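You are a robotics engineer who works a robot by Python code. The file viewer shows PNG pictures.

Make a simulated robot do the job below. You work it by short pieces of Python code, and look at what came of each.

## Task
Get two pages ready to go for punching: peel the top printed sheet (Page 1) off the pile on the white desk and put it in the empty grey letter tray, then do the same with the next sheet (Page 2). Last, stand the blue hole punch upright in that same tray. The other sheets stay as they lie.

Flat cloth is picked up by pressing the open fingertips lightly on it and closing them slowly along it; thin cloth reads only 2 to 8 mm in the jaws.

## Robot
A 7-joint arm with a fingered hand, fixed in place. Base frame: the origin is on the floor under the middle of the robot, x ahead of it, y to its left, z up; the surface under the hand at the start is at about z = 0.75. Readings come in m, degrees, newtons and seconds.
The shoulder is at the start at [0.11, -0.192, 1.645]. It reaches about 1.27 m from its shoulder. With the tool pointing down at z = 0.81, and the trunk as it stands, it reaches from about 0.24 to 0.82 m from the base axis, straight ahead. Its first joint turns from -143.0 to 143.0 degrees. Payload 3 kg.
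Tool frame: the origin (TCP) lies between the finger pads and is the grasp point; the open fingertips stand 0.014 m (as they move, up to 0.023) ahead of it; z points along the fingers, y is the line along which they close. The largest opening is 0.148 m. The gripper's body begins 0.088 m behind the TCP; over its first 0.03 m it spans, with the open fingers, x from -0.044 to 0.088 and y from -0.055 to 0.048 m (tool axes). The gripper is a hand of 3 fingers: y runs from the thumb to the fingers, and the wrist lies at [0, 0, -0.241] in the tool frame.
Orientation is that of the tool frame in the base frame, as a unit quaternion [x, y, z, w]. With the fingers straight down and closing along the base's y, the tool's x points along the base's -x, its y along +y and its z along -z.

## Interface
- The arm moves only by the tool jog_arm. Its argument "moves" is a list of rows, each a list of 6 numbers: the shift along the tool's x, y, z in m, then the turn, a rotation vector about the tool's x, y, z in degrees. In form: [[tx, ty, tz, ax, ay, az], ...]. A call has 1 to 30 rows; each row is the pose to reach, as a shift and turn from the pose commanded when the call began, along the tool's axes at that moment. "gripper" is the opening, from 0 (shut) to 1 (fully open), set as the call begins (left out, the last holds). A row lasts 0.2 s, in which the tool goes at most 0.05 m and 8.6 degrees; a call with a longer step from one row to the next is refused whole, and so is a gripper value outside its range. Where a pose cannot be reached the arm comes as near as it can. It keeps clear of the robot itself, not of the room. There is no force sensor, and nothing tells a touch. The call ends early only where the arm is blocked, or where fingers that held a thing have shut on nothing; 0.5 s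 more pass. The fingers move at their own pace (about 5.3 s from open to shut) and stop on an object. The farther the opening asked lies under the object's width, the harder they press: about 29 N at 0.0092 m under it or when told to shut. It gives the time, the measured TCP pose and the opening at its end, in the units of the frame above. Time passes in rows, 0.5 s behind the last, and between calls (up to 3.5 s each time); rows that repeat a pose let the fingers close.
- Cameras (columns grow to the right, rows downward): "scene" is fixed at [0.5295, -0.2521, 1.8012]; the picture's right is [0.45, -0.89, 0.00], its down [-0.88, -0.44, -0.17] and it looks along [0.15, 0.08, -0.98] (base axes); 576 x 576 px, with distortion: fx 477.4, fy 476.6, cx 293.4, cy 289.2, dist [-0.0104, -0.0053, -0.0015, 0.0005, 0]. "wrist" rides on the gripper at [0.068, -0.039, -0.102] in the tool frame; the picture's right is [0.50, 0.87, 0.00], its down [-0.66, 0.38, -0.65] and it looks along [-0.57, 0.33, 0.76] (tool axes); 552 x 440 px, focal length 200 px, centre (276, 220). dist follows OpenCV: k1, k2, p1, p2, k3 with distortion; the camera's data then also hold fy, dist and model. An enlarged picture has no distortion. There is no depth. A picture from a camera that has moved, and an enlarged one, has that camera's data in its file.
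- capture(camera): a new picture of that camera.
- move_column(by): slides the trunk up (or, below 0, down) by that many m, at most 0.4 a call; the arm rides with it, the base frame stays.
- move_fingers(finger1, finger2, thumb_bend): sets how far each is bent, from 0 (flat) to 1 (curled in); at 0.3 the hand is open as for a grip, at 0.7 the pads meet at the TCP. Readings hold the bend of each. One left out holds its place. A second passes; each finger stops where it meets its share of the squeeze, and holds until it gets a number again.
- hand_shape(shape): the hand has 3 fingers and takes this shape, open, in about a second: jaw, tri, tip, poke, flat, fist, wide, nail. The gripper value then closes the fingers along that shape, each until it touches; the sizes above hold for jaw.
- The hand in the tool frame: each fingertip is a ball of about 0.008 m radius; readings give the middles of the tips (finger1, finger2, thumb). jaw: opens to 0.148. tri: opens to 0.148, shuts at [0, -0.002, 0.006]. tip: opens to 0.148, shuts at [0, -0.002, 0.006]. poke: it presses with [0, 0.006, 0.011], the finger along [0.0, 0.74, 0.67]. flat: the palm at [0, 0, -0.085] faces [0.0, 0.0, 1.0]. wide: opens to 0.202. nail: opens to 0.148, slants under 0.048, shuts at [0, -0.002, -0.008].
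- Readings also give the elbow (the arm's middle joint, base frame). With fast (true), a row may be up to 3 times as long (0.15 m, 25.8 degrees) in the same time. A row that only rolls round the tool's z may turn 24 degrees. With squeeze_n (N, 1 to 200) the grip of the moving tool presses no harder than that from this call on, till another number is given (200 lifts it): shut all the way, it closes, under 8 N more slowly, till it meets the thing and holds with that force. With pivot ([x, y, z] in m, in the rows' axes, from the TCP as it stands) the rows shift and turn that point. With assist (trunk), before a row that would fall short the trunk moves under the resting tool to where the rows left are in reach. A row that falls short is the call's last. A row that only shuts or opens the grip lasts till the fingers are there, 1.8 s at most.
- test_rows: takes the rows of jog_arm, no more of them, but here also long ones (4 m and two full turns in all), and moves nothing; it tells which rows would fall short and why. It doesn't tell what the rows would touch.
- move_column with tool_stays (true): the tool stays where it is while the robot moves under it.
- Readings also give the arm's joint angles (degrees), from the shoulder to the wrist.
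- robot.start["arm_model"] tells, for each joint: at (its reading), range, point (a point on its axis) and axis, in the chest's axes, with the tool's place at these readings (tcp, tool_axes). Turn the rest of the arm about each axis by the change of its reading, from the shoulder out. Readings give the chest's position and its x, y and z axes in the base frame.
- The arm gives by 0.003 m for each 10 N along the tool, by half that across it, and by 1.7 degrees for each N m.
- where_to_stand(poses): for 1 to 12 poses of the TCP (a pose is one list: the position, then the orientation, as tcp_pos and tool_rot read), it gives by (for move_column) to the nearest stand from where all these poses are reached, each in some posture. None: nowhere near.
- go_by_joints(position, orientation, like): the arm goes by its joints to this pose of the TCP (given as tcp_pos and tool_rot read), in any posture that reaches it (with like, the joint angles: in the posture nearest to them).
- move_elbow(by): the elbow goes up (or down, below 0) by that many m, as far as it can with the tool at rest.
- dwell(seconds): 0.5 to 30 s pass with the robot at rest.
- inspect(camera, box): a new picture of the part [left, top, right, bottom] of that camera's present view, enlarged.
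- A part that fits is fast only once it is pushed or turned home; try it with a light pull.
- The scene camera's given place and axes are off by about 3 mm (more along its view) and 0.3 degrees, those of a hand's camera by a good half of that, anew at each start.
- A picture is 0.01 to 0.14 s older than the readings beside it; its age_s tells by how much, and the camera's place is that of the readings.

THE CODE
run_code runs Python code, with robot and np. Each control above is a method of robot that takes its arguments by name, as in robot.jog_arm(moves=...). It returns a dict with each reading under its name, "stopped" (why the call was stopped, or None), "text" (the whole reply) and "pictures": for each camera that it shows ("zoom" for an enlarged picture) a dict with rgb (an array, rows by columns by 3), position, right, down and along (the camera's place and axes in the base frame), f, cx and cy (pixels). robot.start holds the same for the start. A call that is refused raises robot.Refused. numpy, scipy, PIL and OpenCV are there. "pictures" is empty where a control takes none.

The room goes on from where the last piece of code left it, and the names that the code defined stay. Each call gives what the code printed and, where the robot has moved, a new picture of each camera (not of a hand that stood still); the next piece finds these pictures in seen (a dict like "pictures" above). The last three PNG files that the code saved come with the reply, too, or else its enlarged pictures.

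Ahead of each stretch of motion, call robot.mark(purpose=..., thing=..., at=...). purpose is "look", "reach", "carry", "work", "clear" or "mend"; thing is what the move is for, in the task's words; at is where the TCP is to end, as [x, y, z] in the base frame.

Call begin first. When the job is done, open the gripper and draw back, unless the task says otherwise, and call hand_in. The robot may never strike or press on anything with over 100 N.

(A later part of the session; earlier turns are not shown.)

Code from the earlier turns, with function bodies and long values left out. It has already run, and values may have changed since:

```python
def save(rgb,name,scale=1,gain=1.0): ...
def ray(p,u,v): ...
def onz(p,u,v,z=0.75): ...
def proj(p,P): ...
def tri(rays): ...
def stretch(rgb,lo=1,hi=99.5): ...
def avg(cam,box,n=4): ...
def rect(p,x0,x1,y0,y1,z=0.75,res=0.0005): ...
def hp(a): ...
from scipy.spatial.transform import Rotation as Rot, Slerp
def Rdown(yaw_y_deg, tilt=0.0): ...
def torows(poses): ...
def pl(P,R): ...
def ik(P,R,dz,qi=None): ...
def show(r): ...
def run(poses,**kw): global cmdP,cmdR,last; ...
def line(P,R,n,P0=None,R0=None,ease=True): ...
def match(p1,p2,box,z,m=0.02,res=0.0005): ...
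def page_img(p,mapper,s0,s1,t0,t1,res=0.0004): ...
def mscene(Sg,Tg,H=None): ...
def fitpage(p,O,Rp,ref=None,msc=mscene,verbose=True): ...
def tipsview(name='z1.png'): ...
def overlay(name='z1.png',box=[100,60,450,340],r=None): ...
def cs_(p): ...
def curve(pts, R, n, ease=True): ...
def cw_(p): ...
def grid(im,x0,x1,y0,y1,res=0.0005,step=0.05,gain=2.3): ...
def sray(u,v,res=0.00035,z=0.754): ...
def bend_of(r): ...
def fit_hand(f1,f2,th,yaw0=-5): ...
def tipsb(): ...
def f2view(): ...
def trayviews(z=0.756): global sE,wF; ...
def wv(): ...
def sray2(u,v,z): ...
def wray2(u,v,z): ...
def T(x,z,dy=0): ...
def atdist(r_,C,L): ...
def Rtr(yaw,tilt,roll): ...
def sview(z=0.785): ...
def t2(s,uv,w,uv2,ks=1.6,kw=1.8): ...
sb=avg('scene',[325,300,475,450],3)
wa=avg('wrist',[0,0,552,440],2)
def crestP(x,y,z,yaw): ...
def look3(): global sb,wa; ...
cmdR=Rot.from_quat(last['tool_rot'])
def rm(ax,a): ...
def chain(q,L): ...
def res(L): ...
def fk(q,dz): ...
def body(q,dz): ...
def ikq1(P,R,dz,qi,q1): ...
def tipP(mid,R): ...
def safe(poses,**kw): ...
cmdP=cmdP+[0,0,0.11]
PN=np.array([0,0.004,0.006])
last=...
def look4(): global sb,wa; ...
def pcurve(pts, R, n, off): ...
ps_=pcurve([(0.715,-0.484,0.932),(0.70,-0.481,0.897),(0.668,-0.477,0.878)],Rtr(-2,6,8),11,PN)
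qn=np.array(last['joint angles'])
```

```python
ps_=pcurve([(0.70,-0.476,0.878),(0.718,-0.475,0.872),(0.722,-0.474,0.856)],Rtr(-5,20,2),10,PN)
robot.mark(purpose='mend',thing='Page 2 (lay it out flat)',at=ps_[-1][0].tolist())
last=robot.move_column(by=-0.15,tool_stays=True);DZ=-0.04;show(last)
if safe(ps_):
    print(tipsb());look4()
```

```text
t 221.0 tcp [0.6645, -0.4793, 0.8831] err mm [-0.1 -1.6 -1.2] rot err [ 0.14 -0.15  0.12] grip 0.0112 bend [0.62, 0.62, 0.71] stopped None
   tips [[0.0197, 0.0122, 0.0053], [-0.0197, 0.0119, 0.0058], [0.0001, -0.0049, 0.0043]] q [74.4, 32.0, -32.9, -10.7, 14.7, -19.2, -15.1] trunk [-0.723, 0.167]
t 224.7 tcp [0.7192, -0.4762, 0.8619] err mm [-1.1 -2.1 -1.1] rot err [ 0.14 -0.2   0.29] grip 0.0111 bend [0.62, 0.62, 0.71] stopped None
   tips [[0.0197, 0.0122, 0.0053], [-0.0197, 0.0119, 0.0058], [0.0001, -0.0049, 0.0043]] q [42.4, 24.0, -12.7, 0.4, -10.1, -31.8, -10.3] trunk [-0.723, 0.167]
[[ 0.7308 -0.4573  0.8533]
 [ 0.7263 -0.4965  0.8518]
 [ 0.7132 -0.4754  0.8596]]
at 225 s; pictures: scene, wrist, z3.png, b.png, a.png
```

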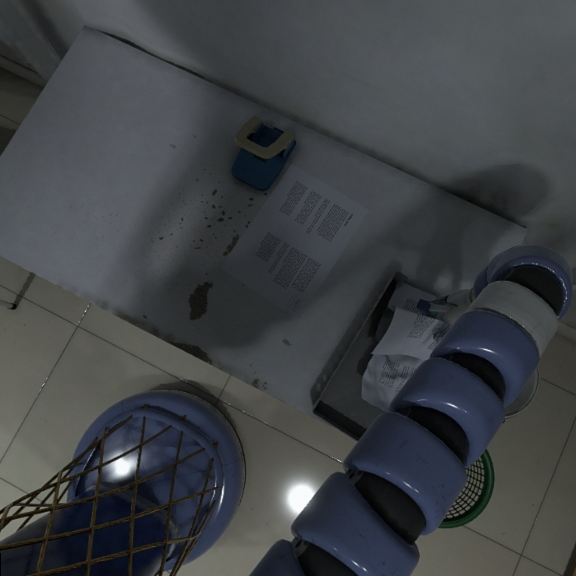

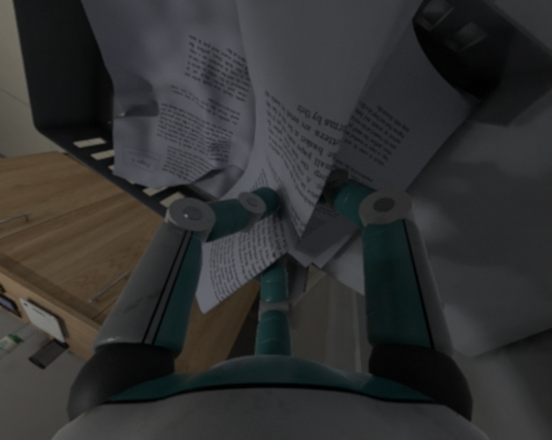

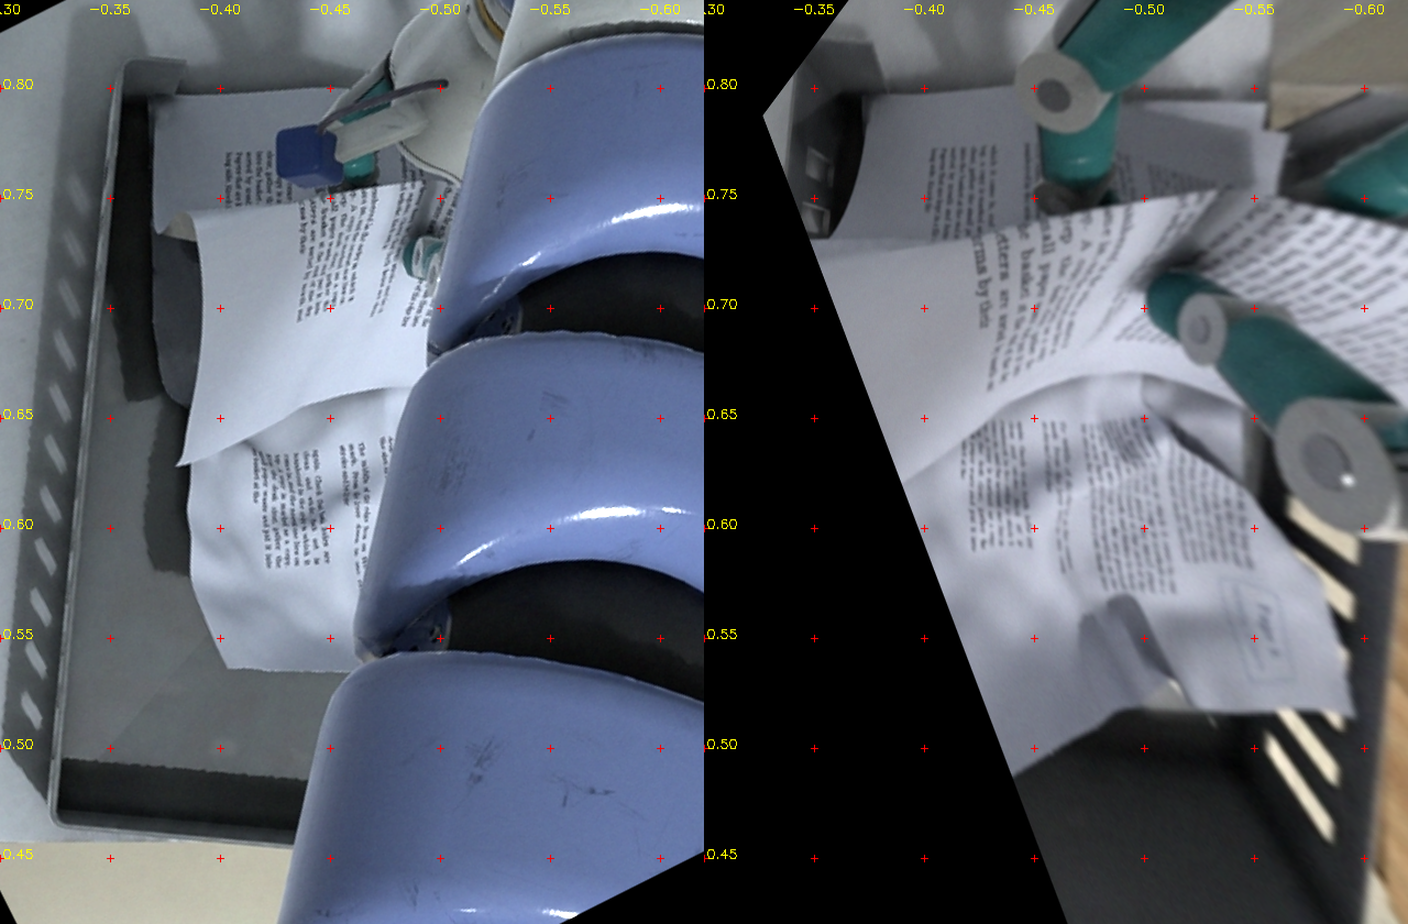

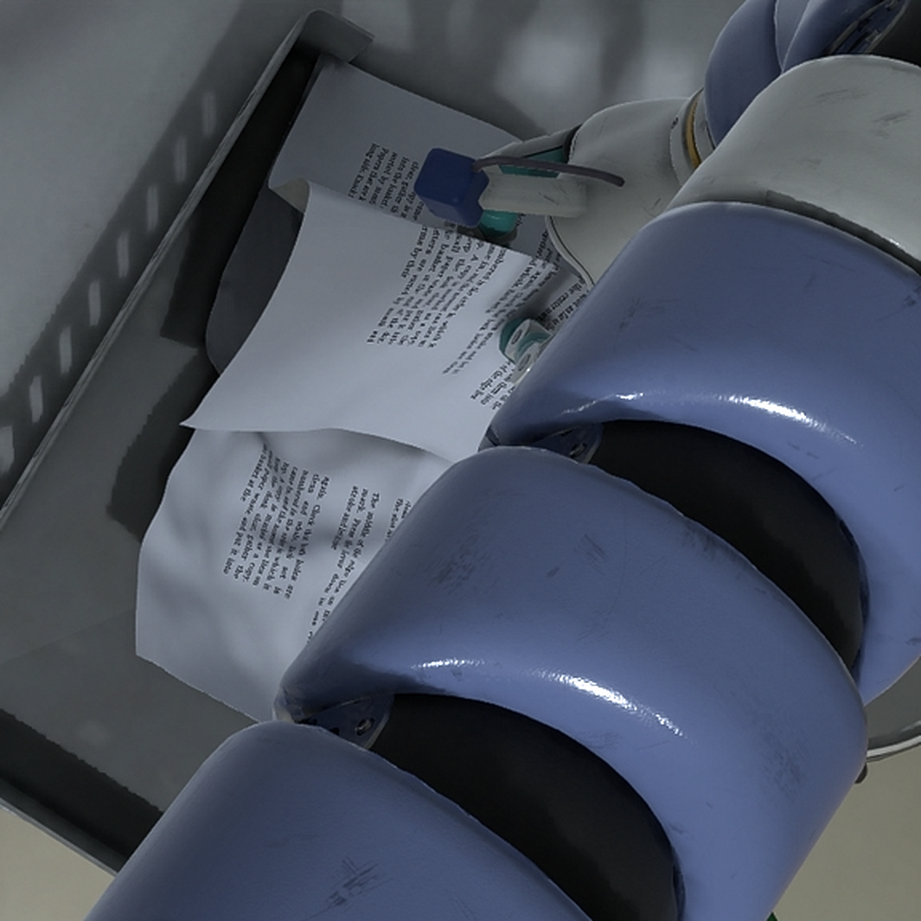

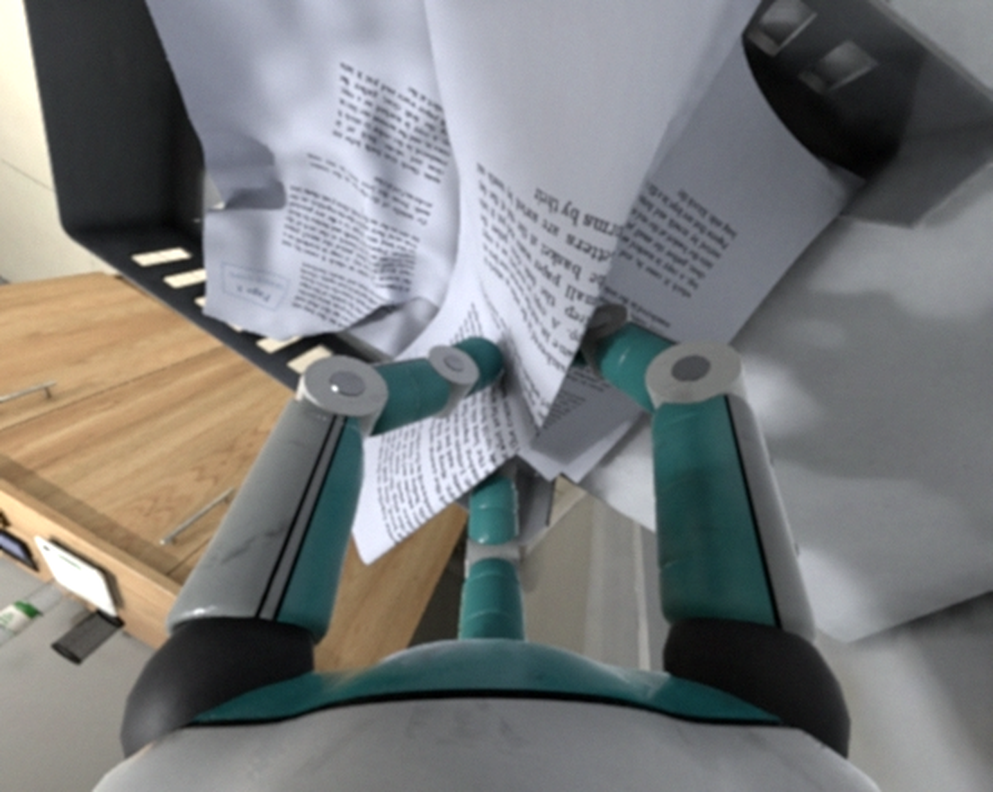

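```python
robot.mark(purpose='mend',thing='Page 2 (lay it out flat)',at=[0.685,-0.468,0.81])
last=robot.move_column(by=-0.028);DZ-=0.028;cmdP=cmdP+[0,0,-0.028];show(last)
ps_=pcurve([(0.712,-0.472,0.815),(0.688,-0.467,0.805)],Rtr(-7,24,2),8,PN)
if safe(ps_):
    print(tipsb())
look4()
```

```text
t 225.9 tcp [0.7198, -0.476, 0.833] err mm [-0.5 -1.9 -2. ] rot err [ 0.04 -0.29  0.22] grip 0.0111 bend [0.62, 0.62, 0.71] stopped None
   tips [[0.0197, 0.0122, 0.0053], [-0.0197, 0.0119, 0.0058], [0.0001, -0.0049, 0.0043]] q [43.1, 24.0, -13.2, 0.5, -10.3, -32.0, -10.1] trunk [-0.695, 0.195]
t 228.3 tcp [0.686, -0.4702, 0.8121] err mm [-0.8 -3.1 -0. ] rot err [-0.07  0.09  0.02] grip 0.0111 bend [0.62, 0.62, 0.71] stopped None
   tips [[0.0197, 0.0122, 0.0053], [-0.0197, 0.0119, 0.0058], [0.0001, -0.0049, 0.0043]] q [44.4, 23.7, -13.6, -0.4, -10.6, -31.8, -7.9] trunk [-0.695, 0.195]
[[ 0.6977 -0.4516  0.803 ]
 [ 0.6918 -0.4905  0.8013]
 [ 0.6799 -0.4692  0.8102]]
at 228 s; pictures: scene, wrist, z3.png, b.png, a.png
```

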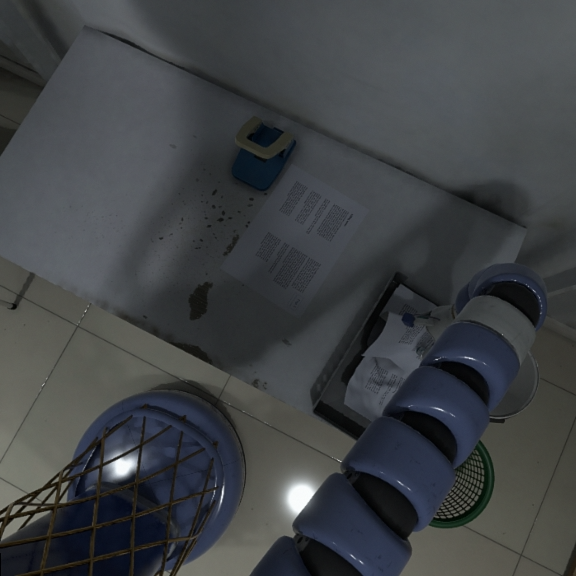

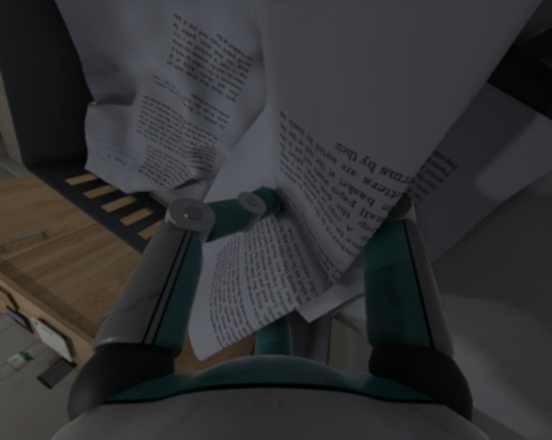

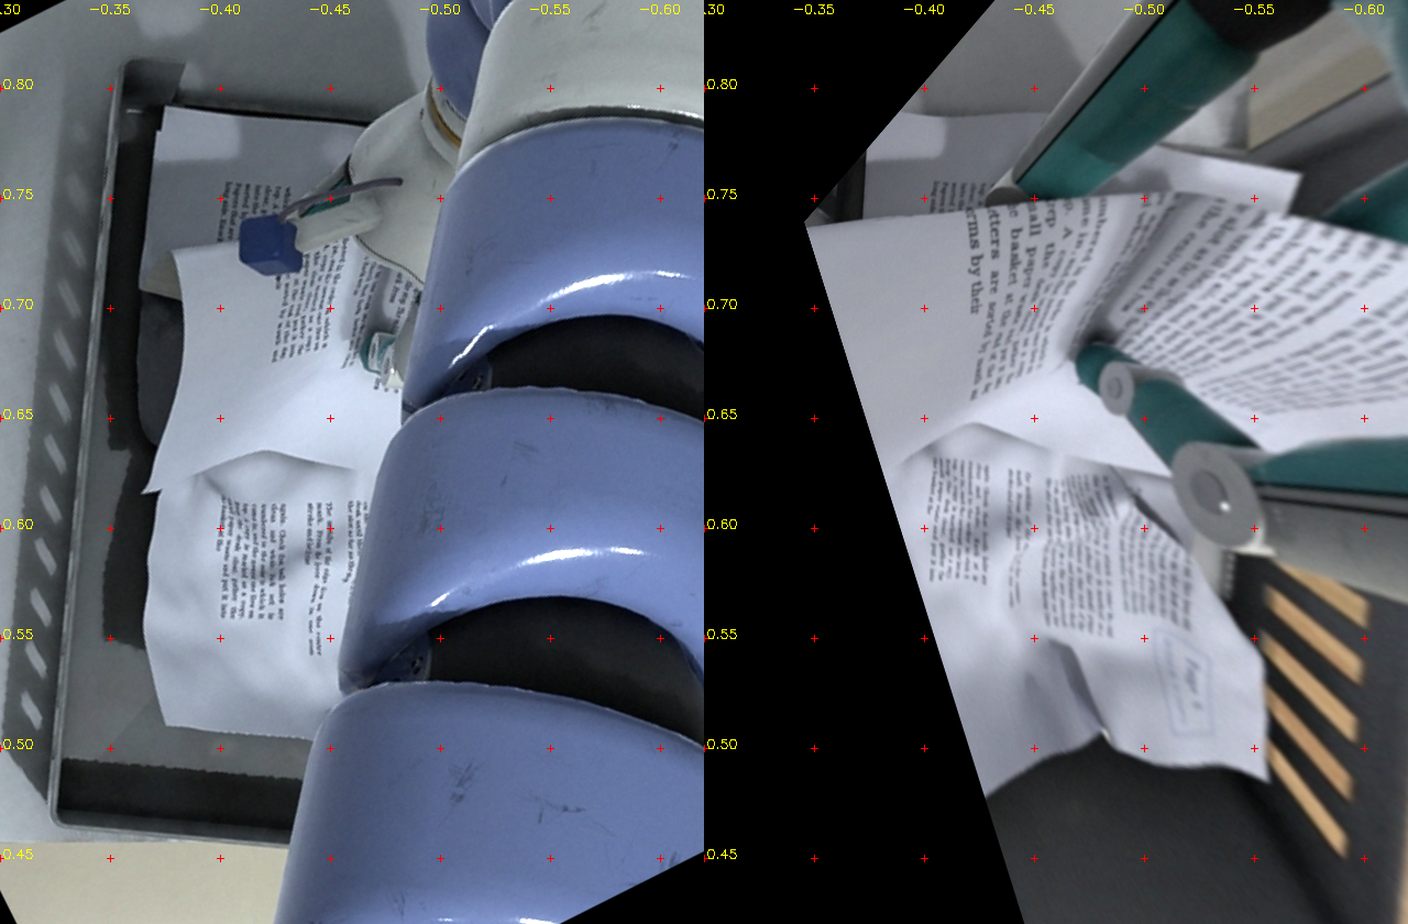

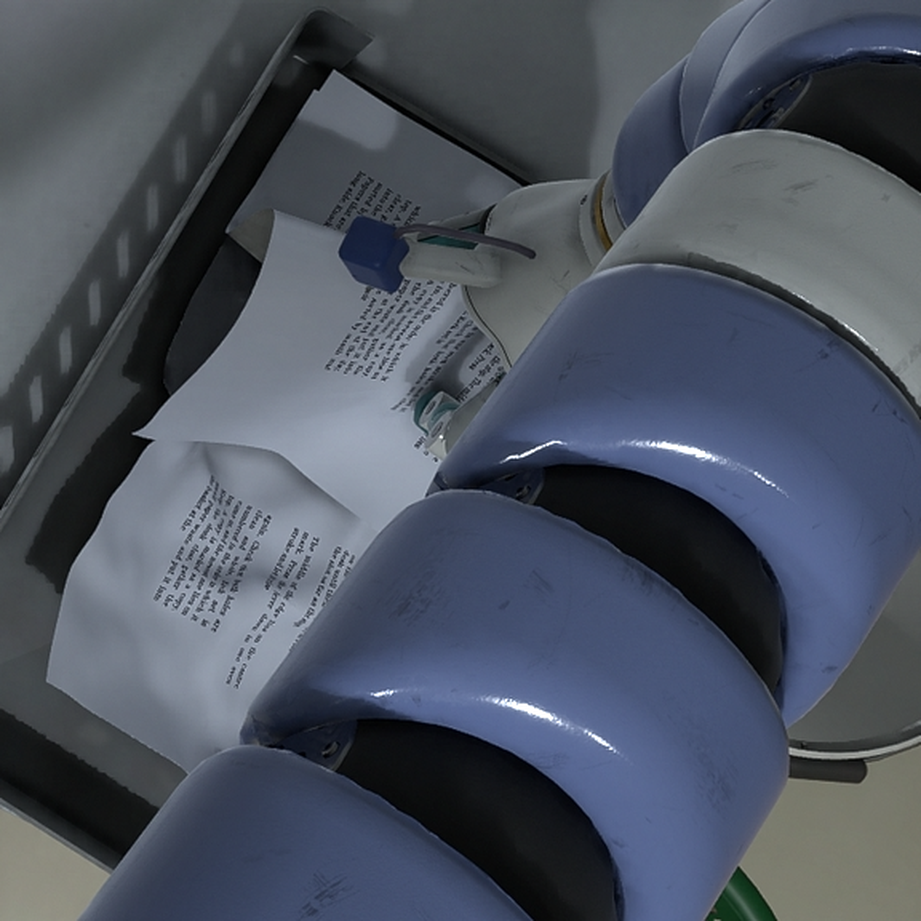

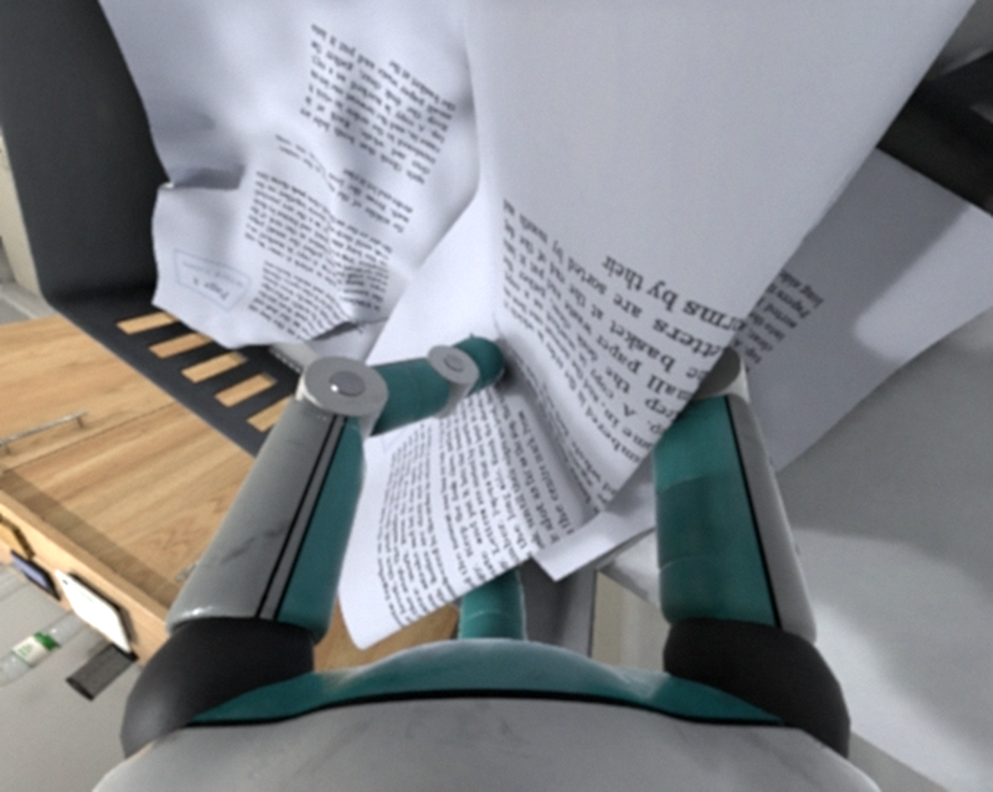

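```python
robot.mark(purpose='mend',thing='Page 2 (lay it out flat)',at=[0.69,-0.468,0.93])
last=robot.move_fingers(finger1=0.42,finger2=0.42,thumb_bend=0.45);show(last);print(tipsb())
last=robot.move_column(by=0.125);DZ+=0.125;cmdP=cmdP+[0,0,0.125];show(last);print(tipsb())
look4()
```

```text
t 230.4 tcp [0.6857, -0.47, 0.8122] err mm [-1.1 -2.9  0.1] rot err [-0.07  0.12  0.18] grip 0.0837 bend [0.42, 0.42, 0.44] stopped None
   tips [[0.0518, 0.03, 0.0055], [-0.052, 0.0292, 0.006], [-0.0006, -0.0542, 0.0058]] q [44.5, 23.8, -13.6, -0.5, -10.5, -31.8, -7.8] trunk [-0.695, 0.195]
[[ 0.7179 -0.4217  0.7967]
 [ 0.7025 -0.5243  0.7932]
 [ 0.6342 -0.4639  0.8289]]
t 232.5 tcp [0.6868, -0.4691, 0.9354] err mm [ 0.  -2.  -1.7] rot err [-0.07  0.12  0.18] grip 0.0837 bend [0.42, 0.42, 0.44] stopped None
   tips [[0.0518, 0.03, 0.0055], [-0.052, 0.0292, 0.006], [-0.0006, -0.0542, 0.0058]] q [44.2, 23.5, -13.4, -0.1, -10.8, -32.1, -8.1] trunk [-0.82, 0.07]
[[ 0.719  -0.4208  0.9199]
 [ 0.7036 -0.5234  0.9164]
 [ 0.6353 -0.463   0.9521]]
at 233 s; pictures: scene, wrist, z3.png, b.png, a.png
```

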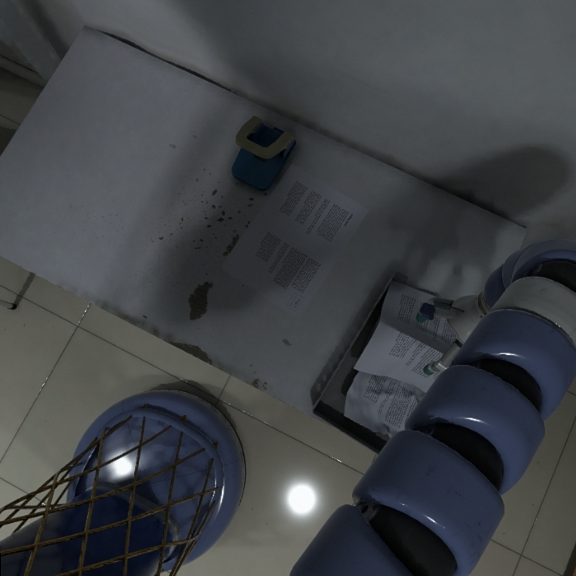

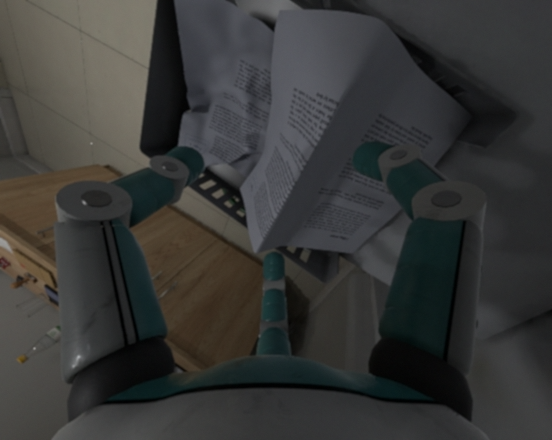

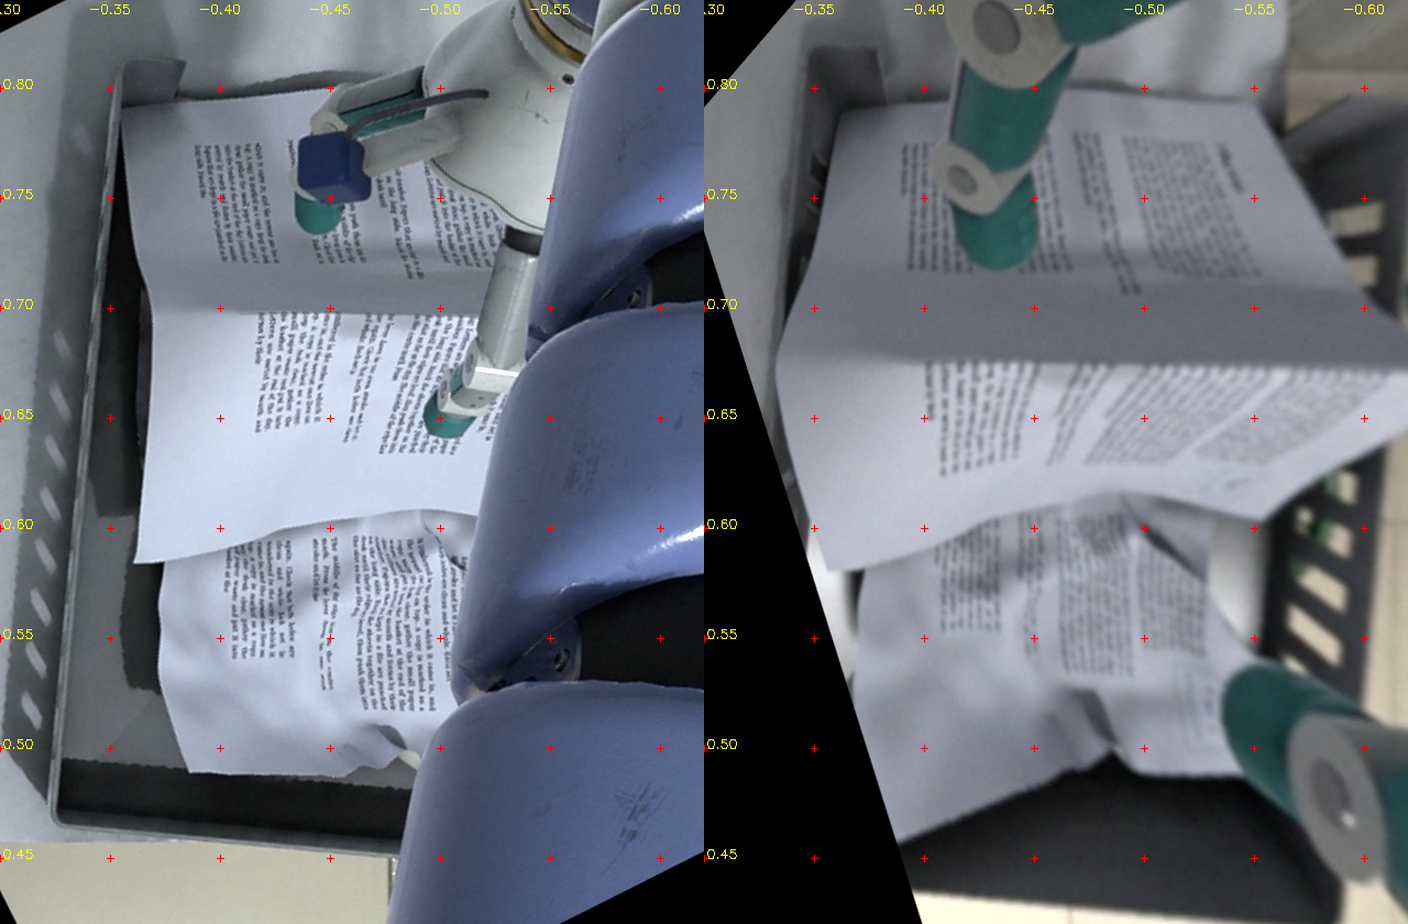

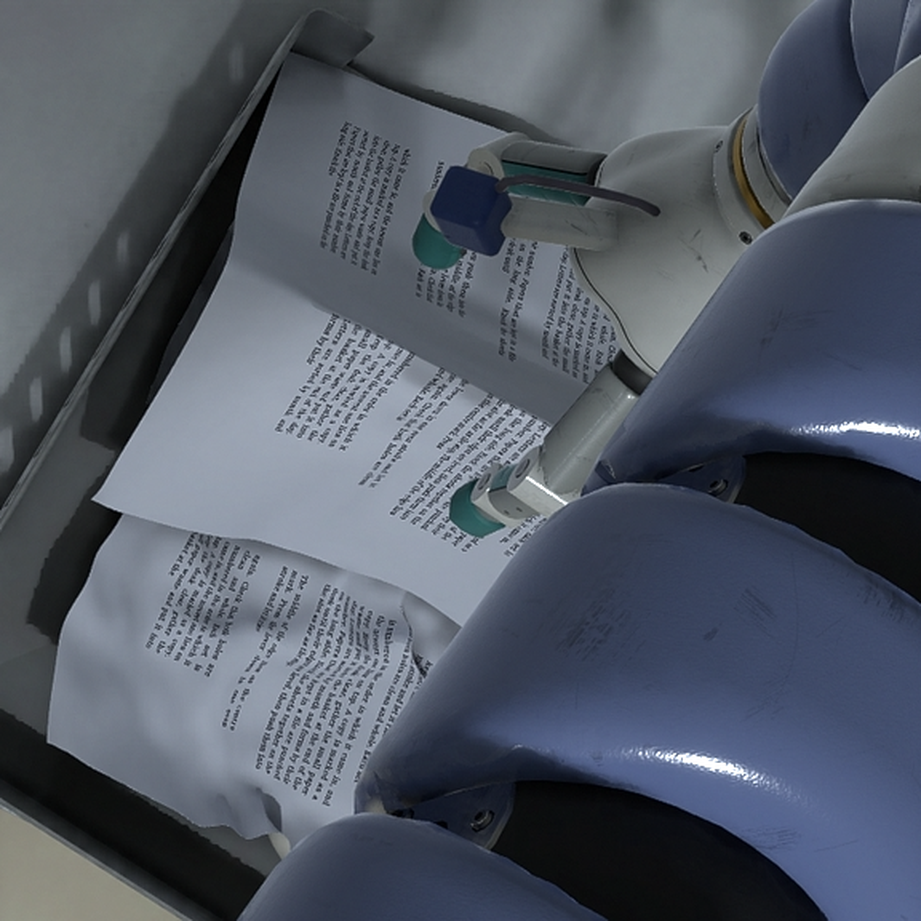

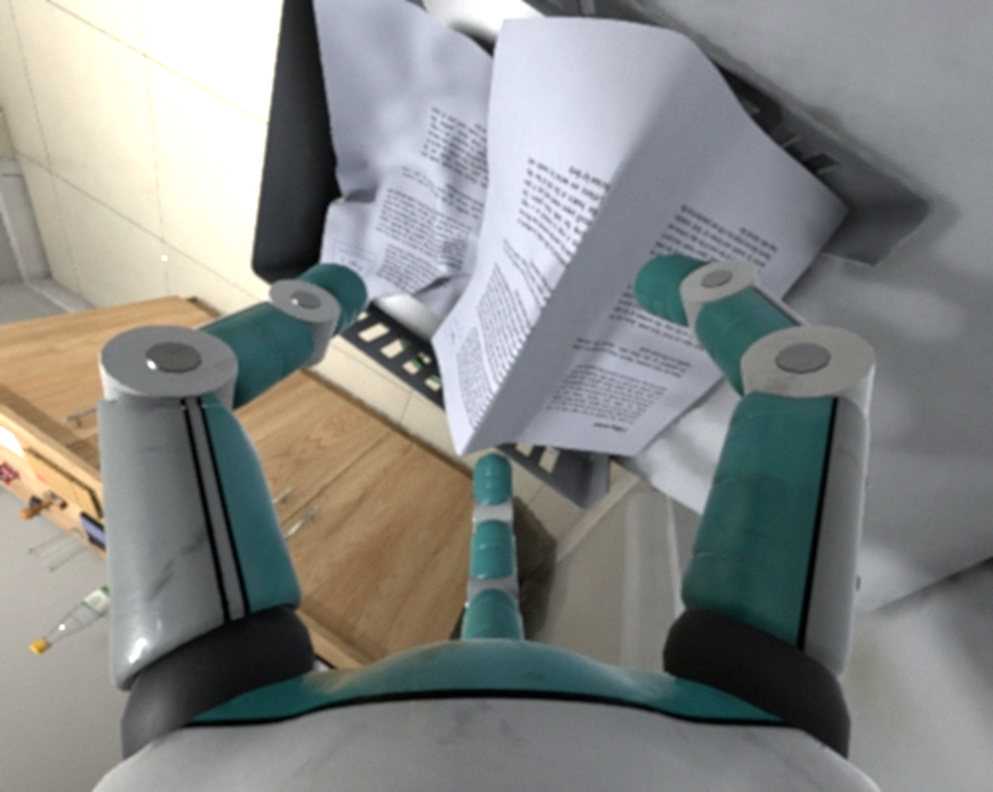

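```python
print('forms',t2(sb,(333,313),wa,(611,179)))
print('numbered',t2(sb,(413,358),wa,(581,243)))
print('their',t2(sb,(309,362),wa,(570,169)))
print('month and',t2(sb,(279,432),wa,(529,161)))
print('NL',t2(sb,(91,499),wa,(503,20)))
print('FL',t2(sb,(286,54),wa,(848,213)))
print('punched in',t2(sb,(323,248),wa,(650,247)))
# crest line: meet of the two viewing planes
def plane(p,a,b,k):
    o,d1=ray(p,a[0]/k,a[1]/k);o,d2=ray(p,b[0]/k,b[1]/k);n=np.cross(d1,d2);return o,n/np.linalg.norm(n)
o,n=plane(cs_(sb),(413,358),(548,425),1.6)
for uv in [(611,179),(581,243),(545,310),(510,375),(475,435),(462,458)]:
    oo,d=ray(cw_(wa),uv[0]/1.8,uv[1]/1.8);print(uv,(oo+d*((o-oo)@n)/(d@n)).round(3),[onz(cw_(wa),uv[0]/1.8,uv[1]/1.8,z).round(3) for z in (0.87,0.89)])
print(wa['position'])
qn=np.array(last['joint angles'])
for dz in (DZ,0):
    q=qn
    for mid,R in [((0.68,-0.465,0.905),Rdown(-1,8)),((0.69,-0.465,0.85),Rdown(-3,8)),((0.66,-0.462,0.81),Rdown(-4,8)),((0.63,-0.46,0.765),Rdown(-4,8))]:
        q,e=ik(tipP(mid,R),R,dz,q);print(dz,mid,q.round(1),round(e,2))
```

```text
forms (array([ 0.683, -0.402,  0.88 ]), array([0.0013, 0.0013]))
numbered (array([ 0.683, -0.432,  0.876]), array([0.0063, 0.0063]))
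their (array([ 0.664, -0.405,  0.864]), array([0.0007, 0.0007]))
month and (array([ 0.638, -0.41 ,  0.837]), array([0.0009, 0.0009]))
NL (array([ 0.584, -0.359,  0.797]), array([0.0009, 0.0009]))
FL (array([ 0.8  , -0.358,  0.758]), array([0.0021, 0.0021]))
punched in (array([ 0.722, -0.414,  0.763]), array([0.0084, 0.0084]))
(611, 179) [ 0.683 -0.401  0.868] [array([ 0.683, -0.401,  0.87 ]), array([ 0.685, -0.401,  0.89 ])]
(581, 243) [ 0.683 -0.427  0.862] [array([ 0.684, -0.426,  0.87 ]), array([ 0.686, -0.424,  0.89 ])]
(545, 310) [ 0.683 -0.463  0.862] [array([ 0.684, -0.46 ,  0.87 ]), array([ 0.686, -0.454,  0.89 ])]
(510, 375) [ 0.683 -0.505  0.862] [array([ 0.684, -0.501,  0.87 ]), array([ 0.686, -0.49 ,  0.89 ])]
(475, 435) [ 0.682 -0.552  0.868] [array([ 0.682, -0.55 ,  0.87 ]), array([ 0.684, -0.534,  0.89 ])]
(462, 458) [ 0.682 -0.573  0.87 ] [array([ 0.682, -0.573,  0.87 ]), array([ 0.684, -0.554,  0.89 ])]
[ 0.7003 -0.4064  1.0475]
0.056999999999999995 (0.68, -0.465, 0.905) [ 69.1  29.7 -31.4 -11.4  -2.3 -17.3  -3.8] 0.0
0.056999999999999995 (0.69, -0.465, 0.85) [ 66.2  25.1 -26.2  -8.2 -15.8 -19.   -1.2] 0.0
0.056999999999999995 (0.66, -0.462, 0.81) [ 68.1  23.7 -25.8  -8.7 -20.9 -17.7   1. ] 0.0
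0.056999999999999995 (0.63, -0.46, 0.765) [ 69.8  21.7 -24.5  -8.4 -27.9 -16.9   1.6] 0.0
0 (0.68, -0.465, 0.905) [ 67.1  34.6 -34.5 -14.   17.2 -16.2 -11. ] 0.0
0 (0.69, -0.465, 0.85) [ 68.6  29.1 -30.6 -10.6  -3.6 -18.1  -1.8] 0.0
0 (0.66, -0.462, 0.81) [ 70.   27.9 -30.3 -11.5  -8.3 -16.4   0.7] 0.0
0 (0.63, -0.46, 0.765) [ 72.2  25.9 -29.3 -11.6 -16.8 -15.4   3.2] 0.0
at 233 s; pictures: none, as the robot has not moved
```

```python
FM=np.array([0,0.0296,0.0058])
RA=Rdown(-1,8)
p1=pcurve([(0.683,-0.461,0.922),(0.681,-0.459,0.903)],RA,5,FM)
RB=Rdown(-2,8);B=np.array([0.692,-0.459,0.856])-RB.apply(FM)
mid=np.array([0.682,-0.459,0.887])-RA.apply(FM)
p2=line(mid,RA,3,P0=p1[-1][0],R0=RA,ease=False)+line(B,RB,6,P0=mid,R0=RA,ease=False)
robot.mark(purpose='work',thing='Page 2 (press the fold flat in the tray)',at=B.tolist())
if safe(p1+p2): print(tipsb());look4()
```

```text
t 236.0 tcp [0.6611, -0.4601, 0.8652] err mm [-2.4 -2.1 -0.7] rot err [ 0.19 -0.05  0.12] grip 0.0835 bend [0.42, 0.42, 0.44] stopped None
   tips [[0.0518, 0.03, 0.0055], [-0.052, 0.0292, 0.006], [-0.0006, -0.0542, 0.0058]] q [62.3, 26.8, -25.2, -10.0, -11.1, -17.5, -2.1] trunk [-0.82, 0.07]
[[ 0.6919 -0.4094  0.8554]
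 [ 0.6872 -0.5131  0.8552]
 [ 0.6066 -0.4587  0.8672]]
at 236 s; pictures: scene, wrist, z3.png, b.png, a.png
```

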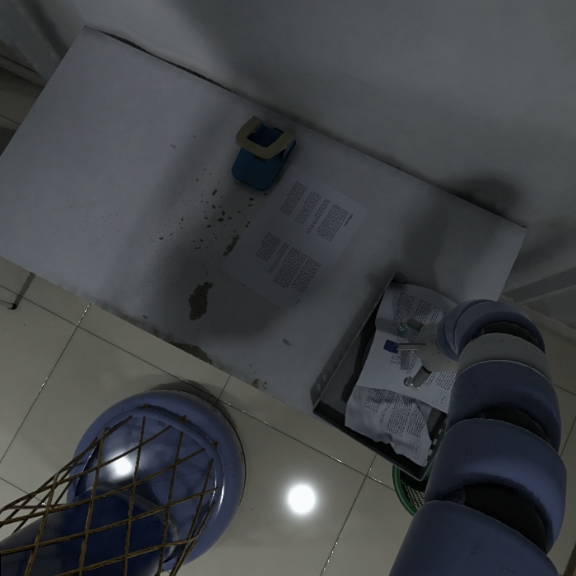

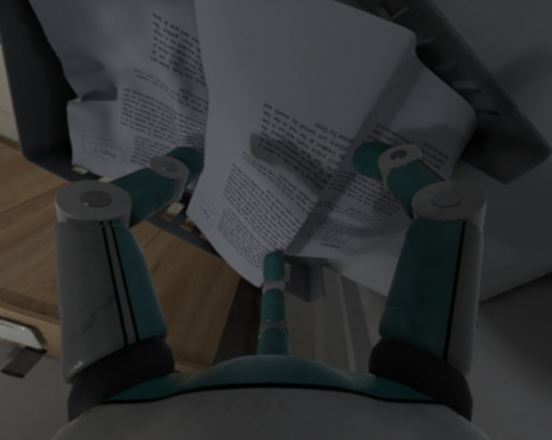

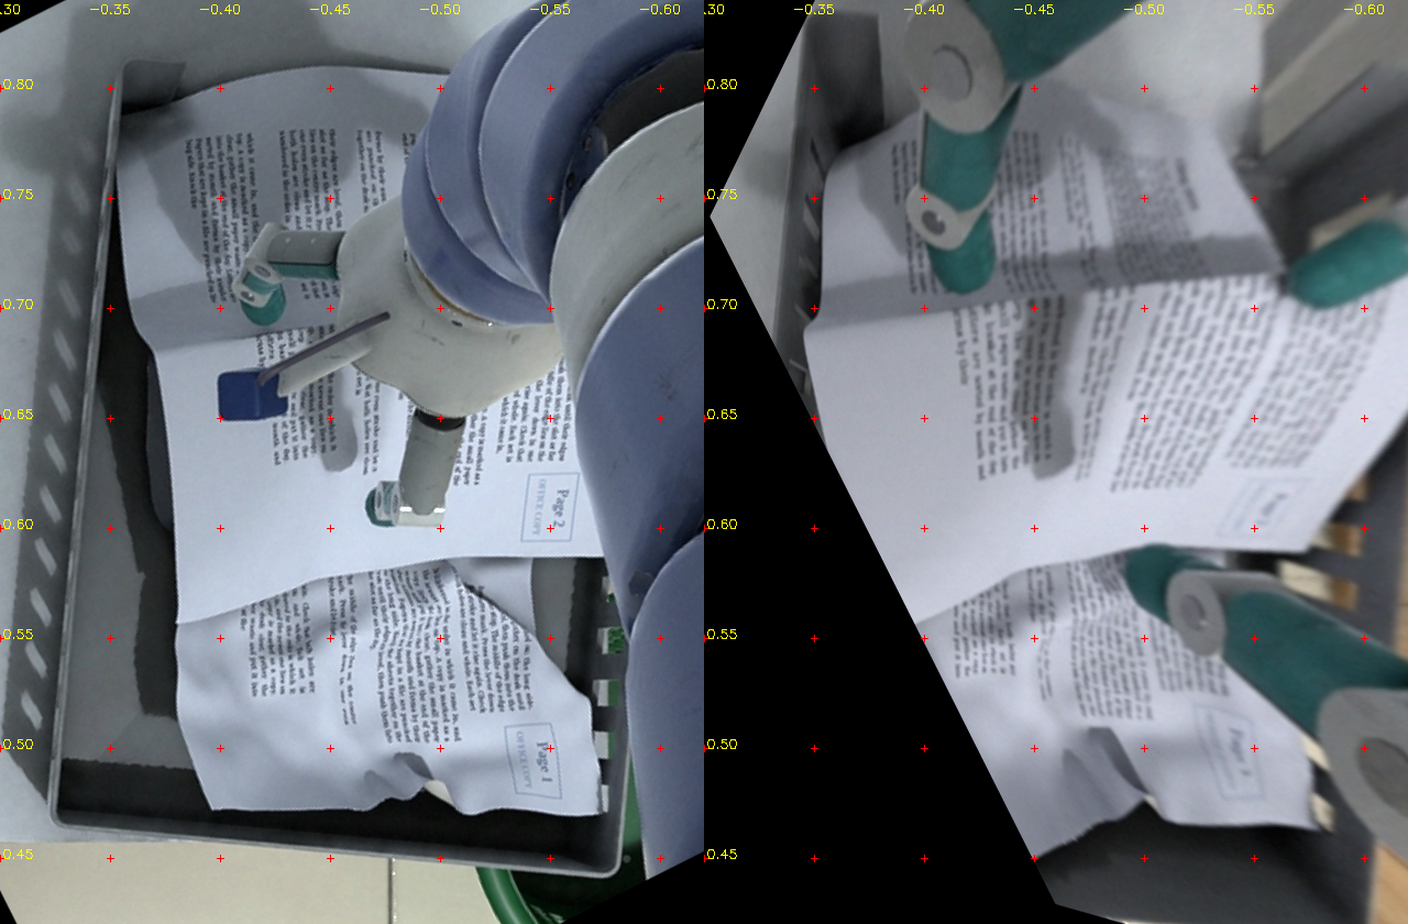

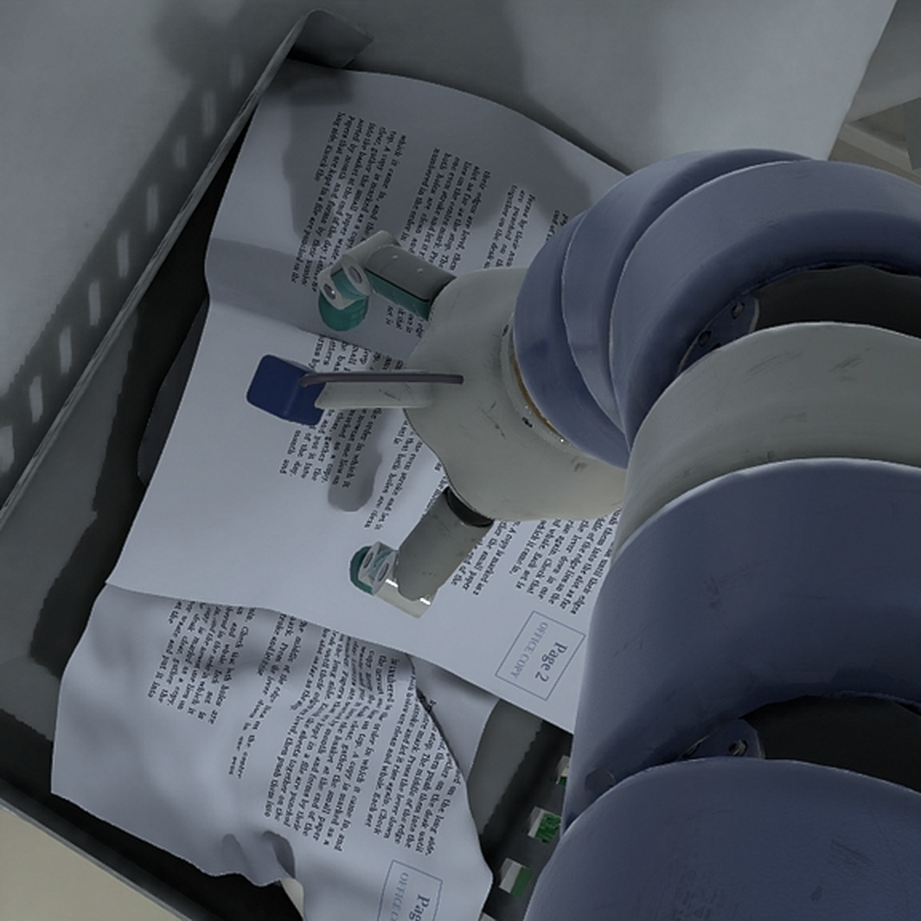

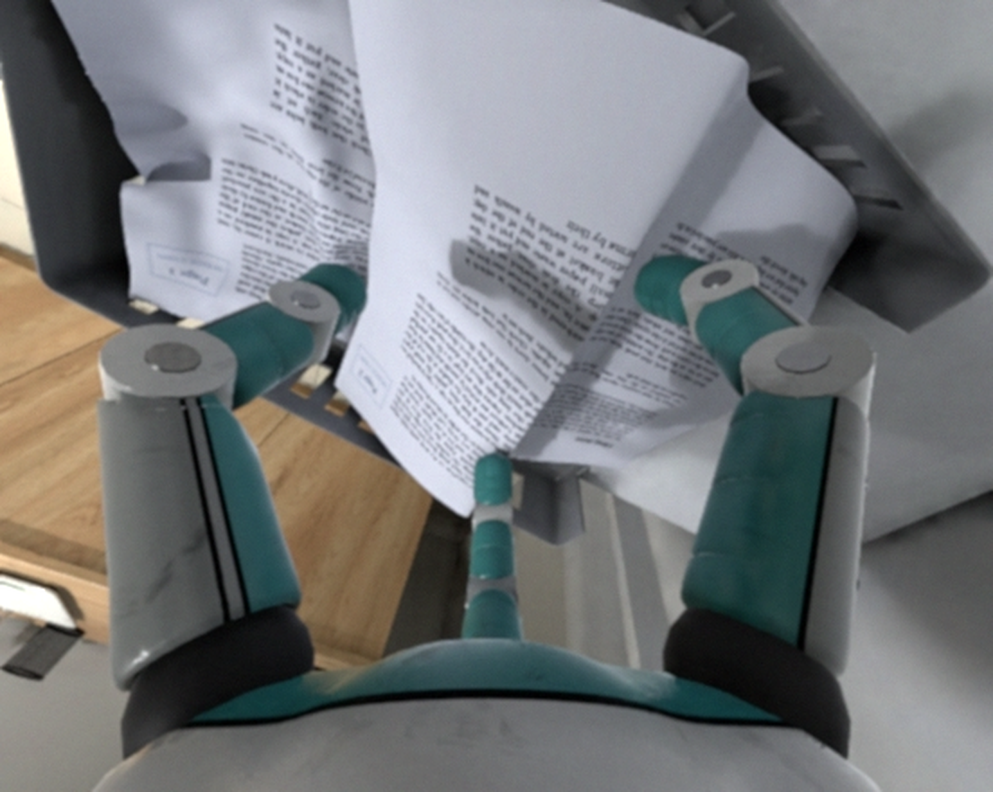

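```python
p1=pcurve([(0.680,-0.449,0.826)],Rdown(-7,8),7,FM)
robot.mark(purpose='work',thing='Page 2 (press the fold flat in the tray)',at=p1[-1][0].tolist())
if safe(p1): print(tipsb());look4()
```

```text
t 238.1 tcp [0.65, -0.447, 0.8357] err mm [-1.7 -1.5 -0.2] rot err [0.12 0.   0.15] grip 0.0835 bend [0.42, 0.42, 0.44] stopped None
   tips [[0.0518, 0.03, 0.0055], [-0.052, 0.0292, 0.006], [-0.0006, -0.0542, 0.0058]] q [60.0, 26.0, -23.3, -10.4, -13.1, -16.3, 3.1] trunk [-0.82, 0.07]
[[ 0.6851 -0.3992  0.826 ]
 [ 0.6714 -0.5021  0.8257]
 [ 0.5959 -0.4408  0.8376]]
at 238 s; pictures: scene, wrist, z3.png, b.png, a.png
```

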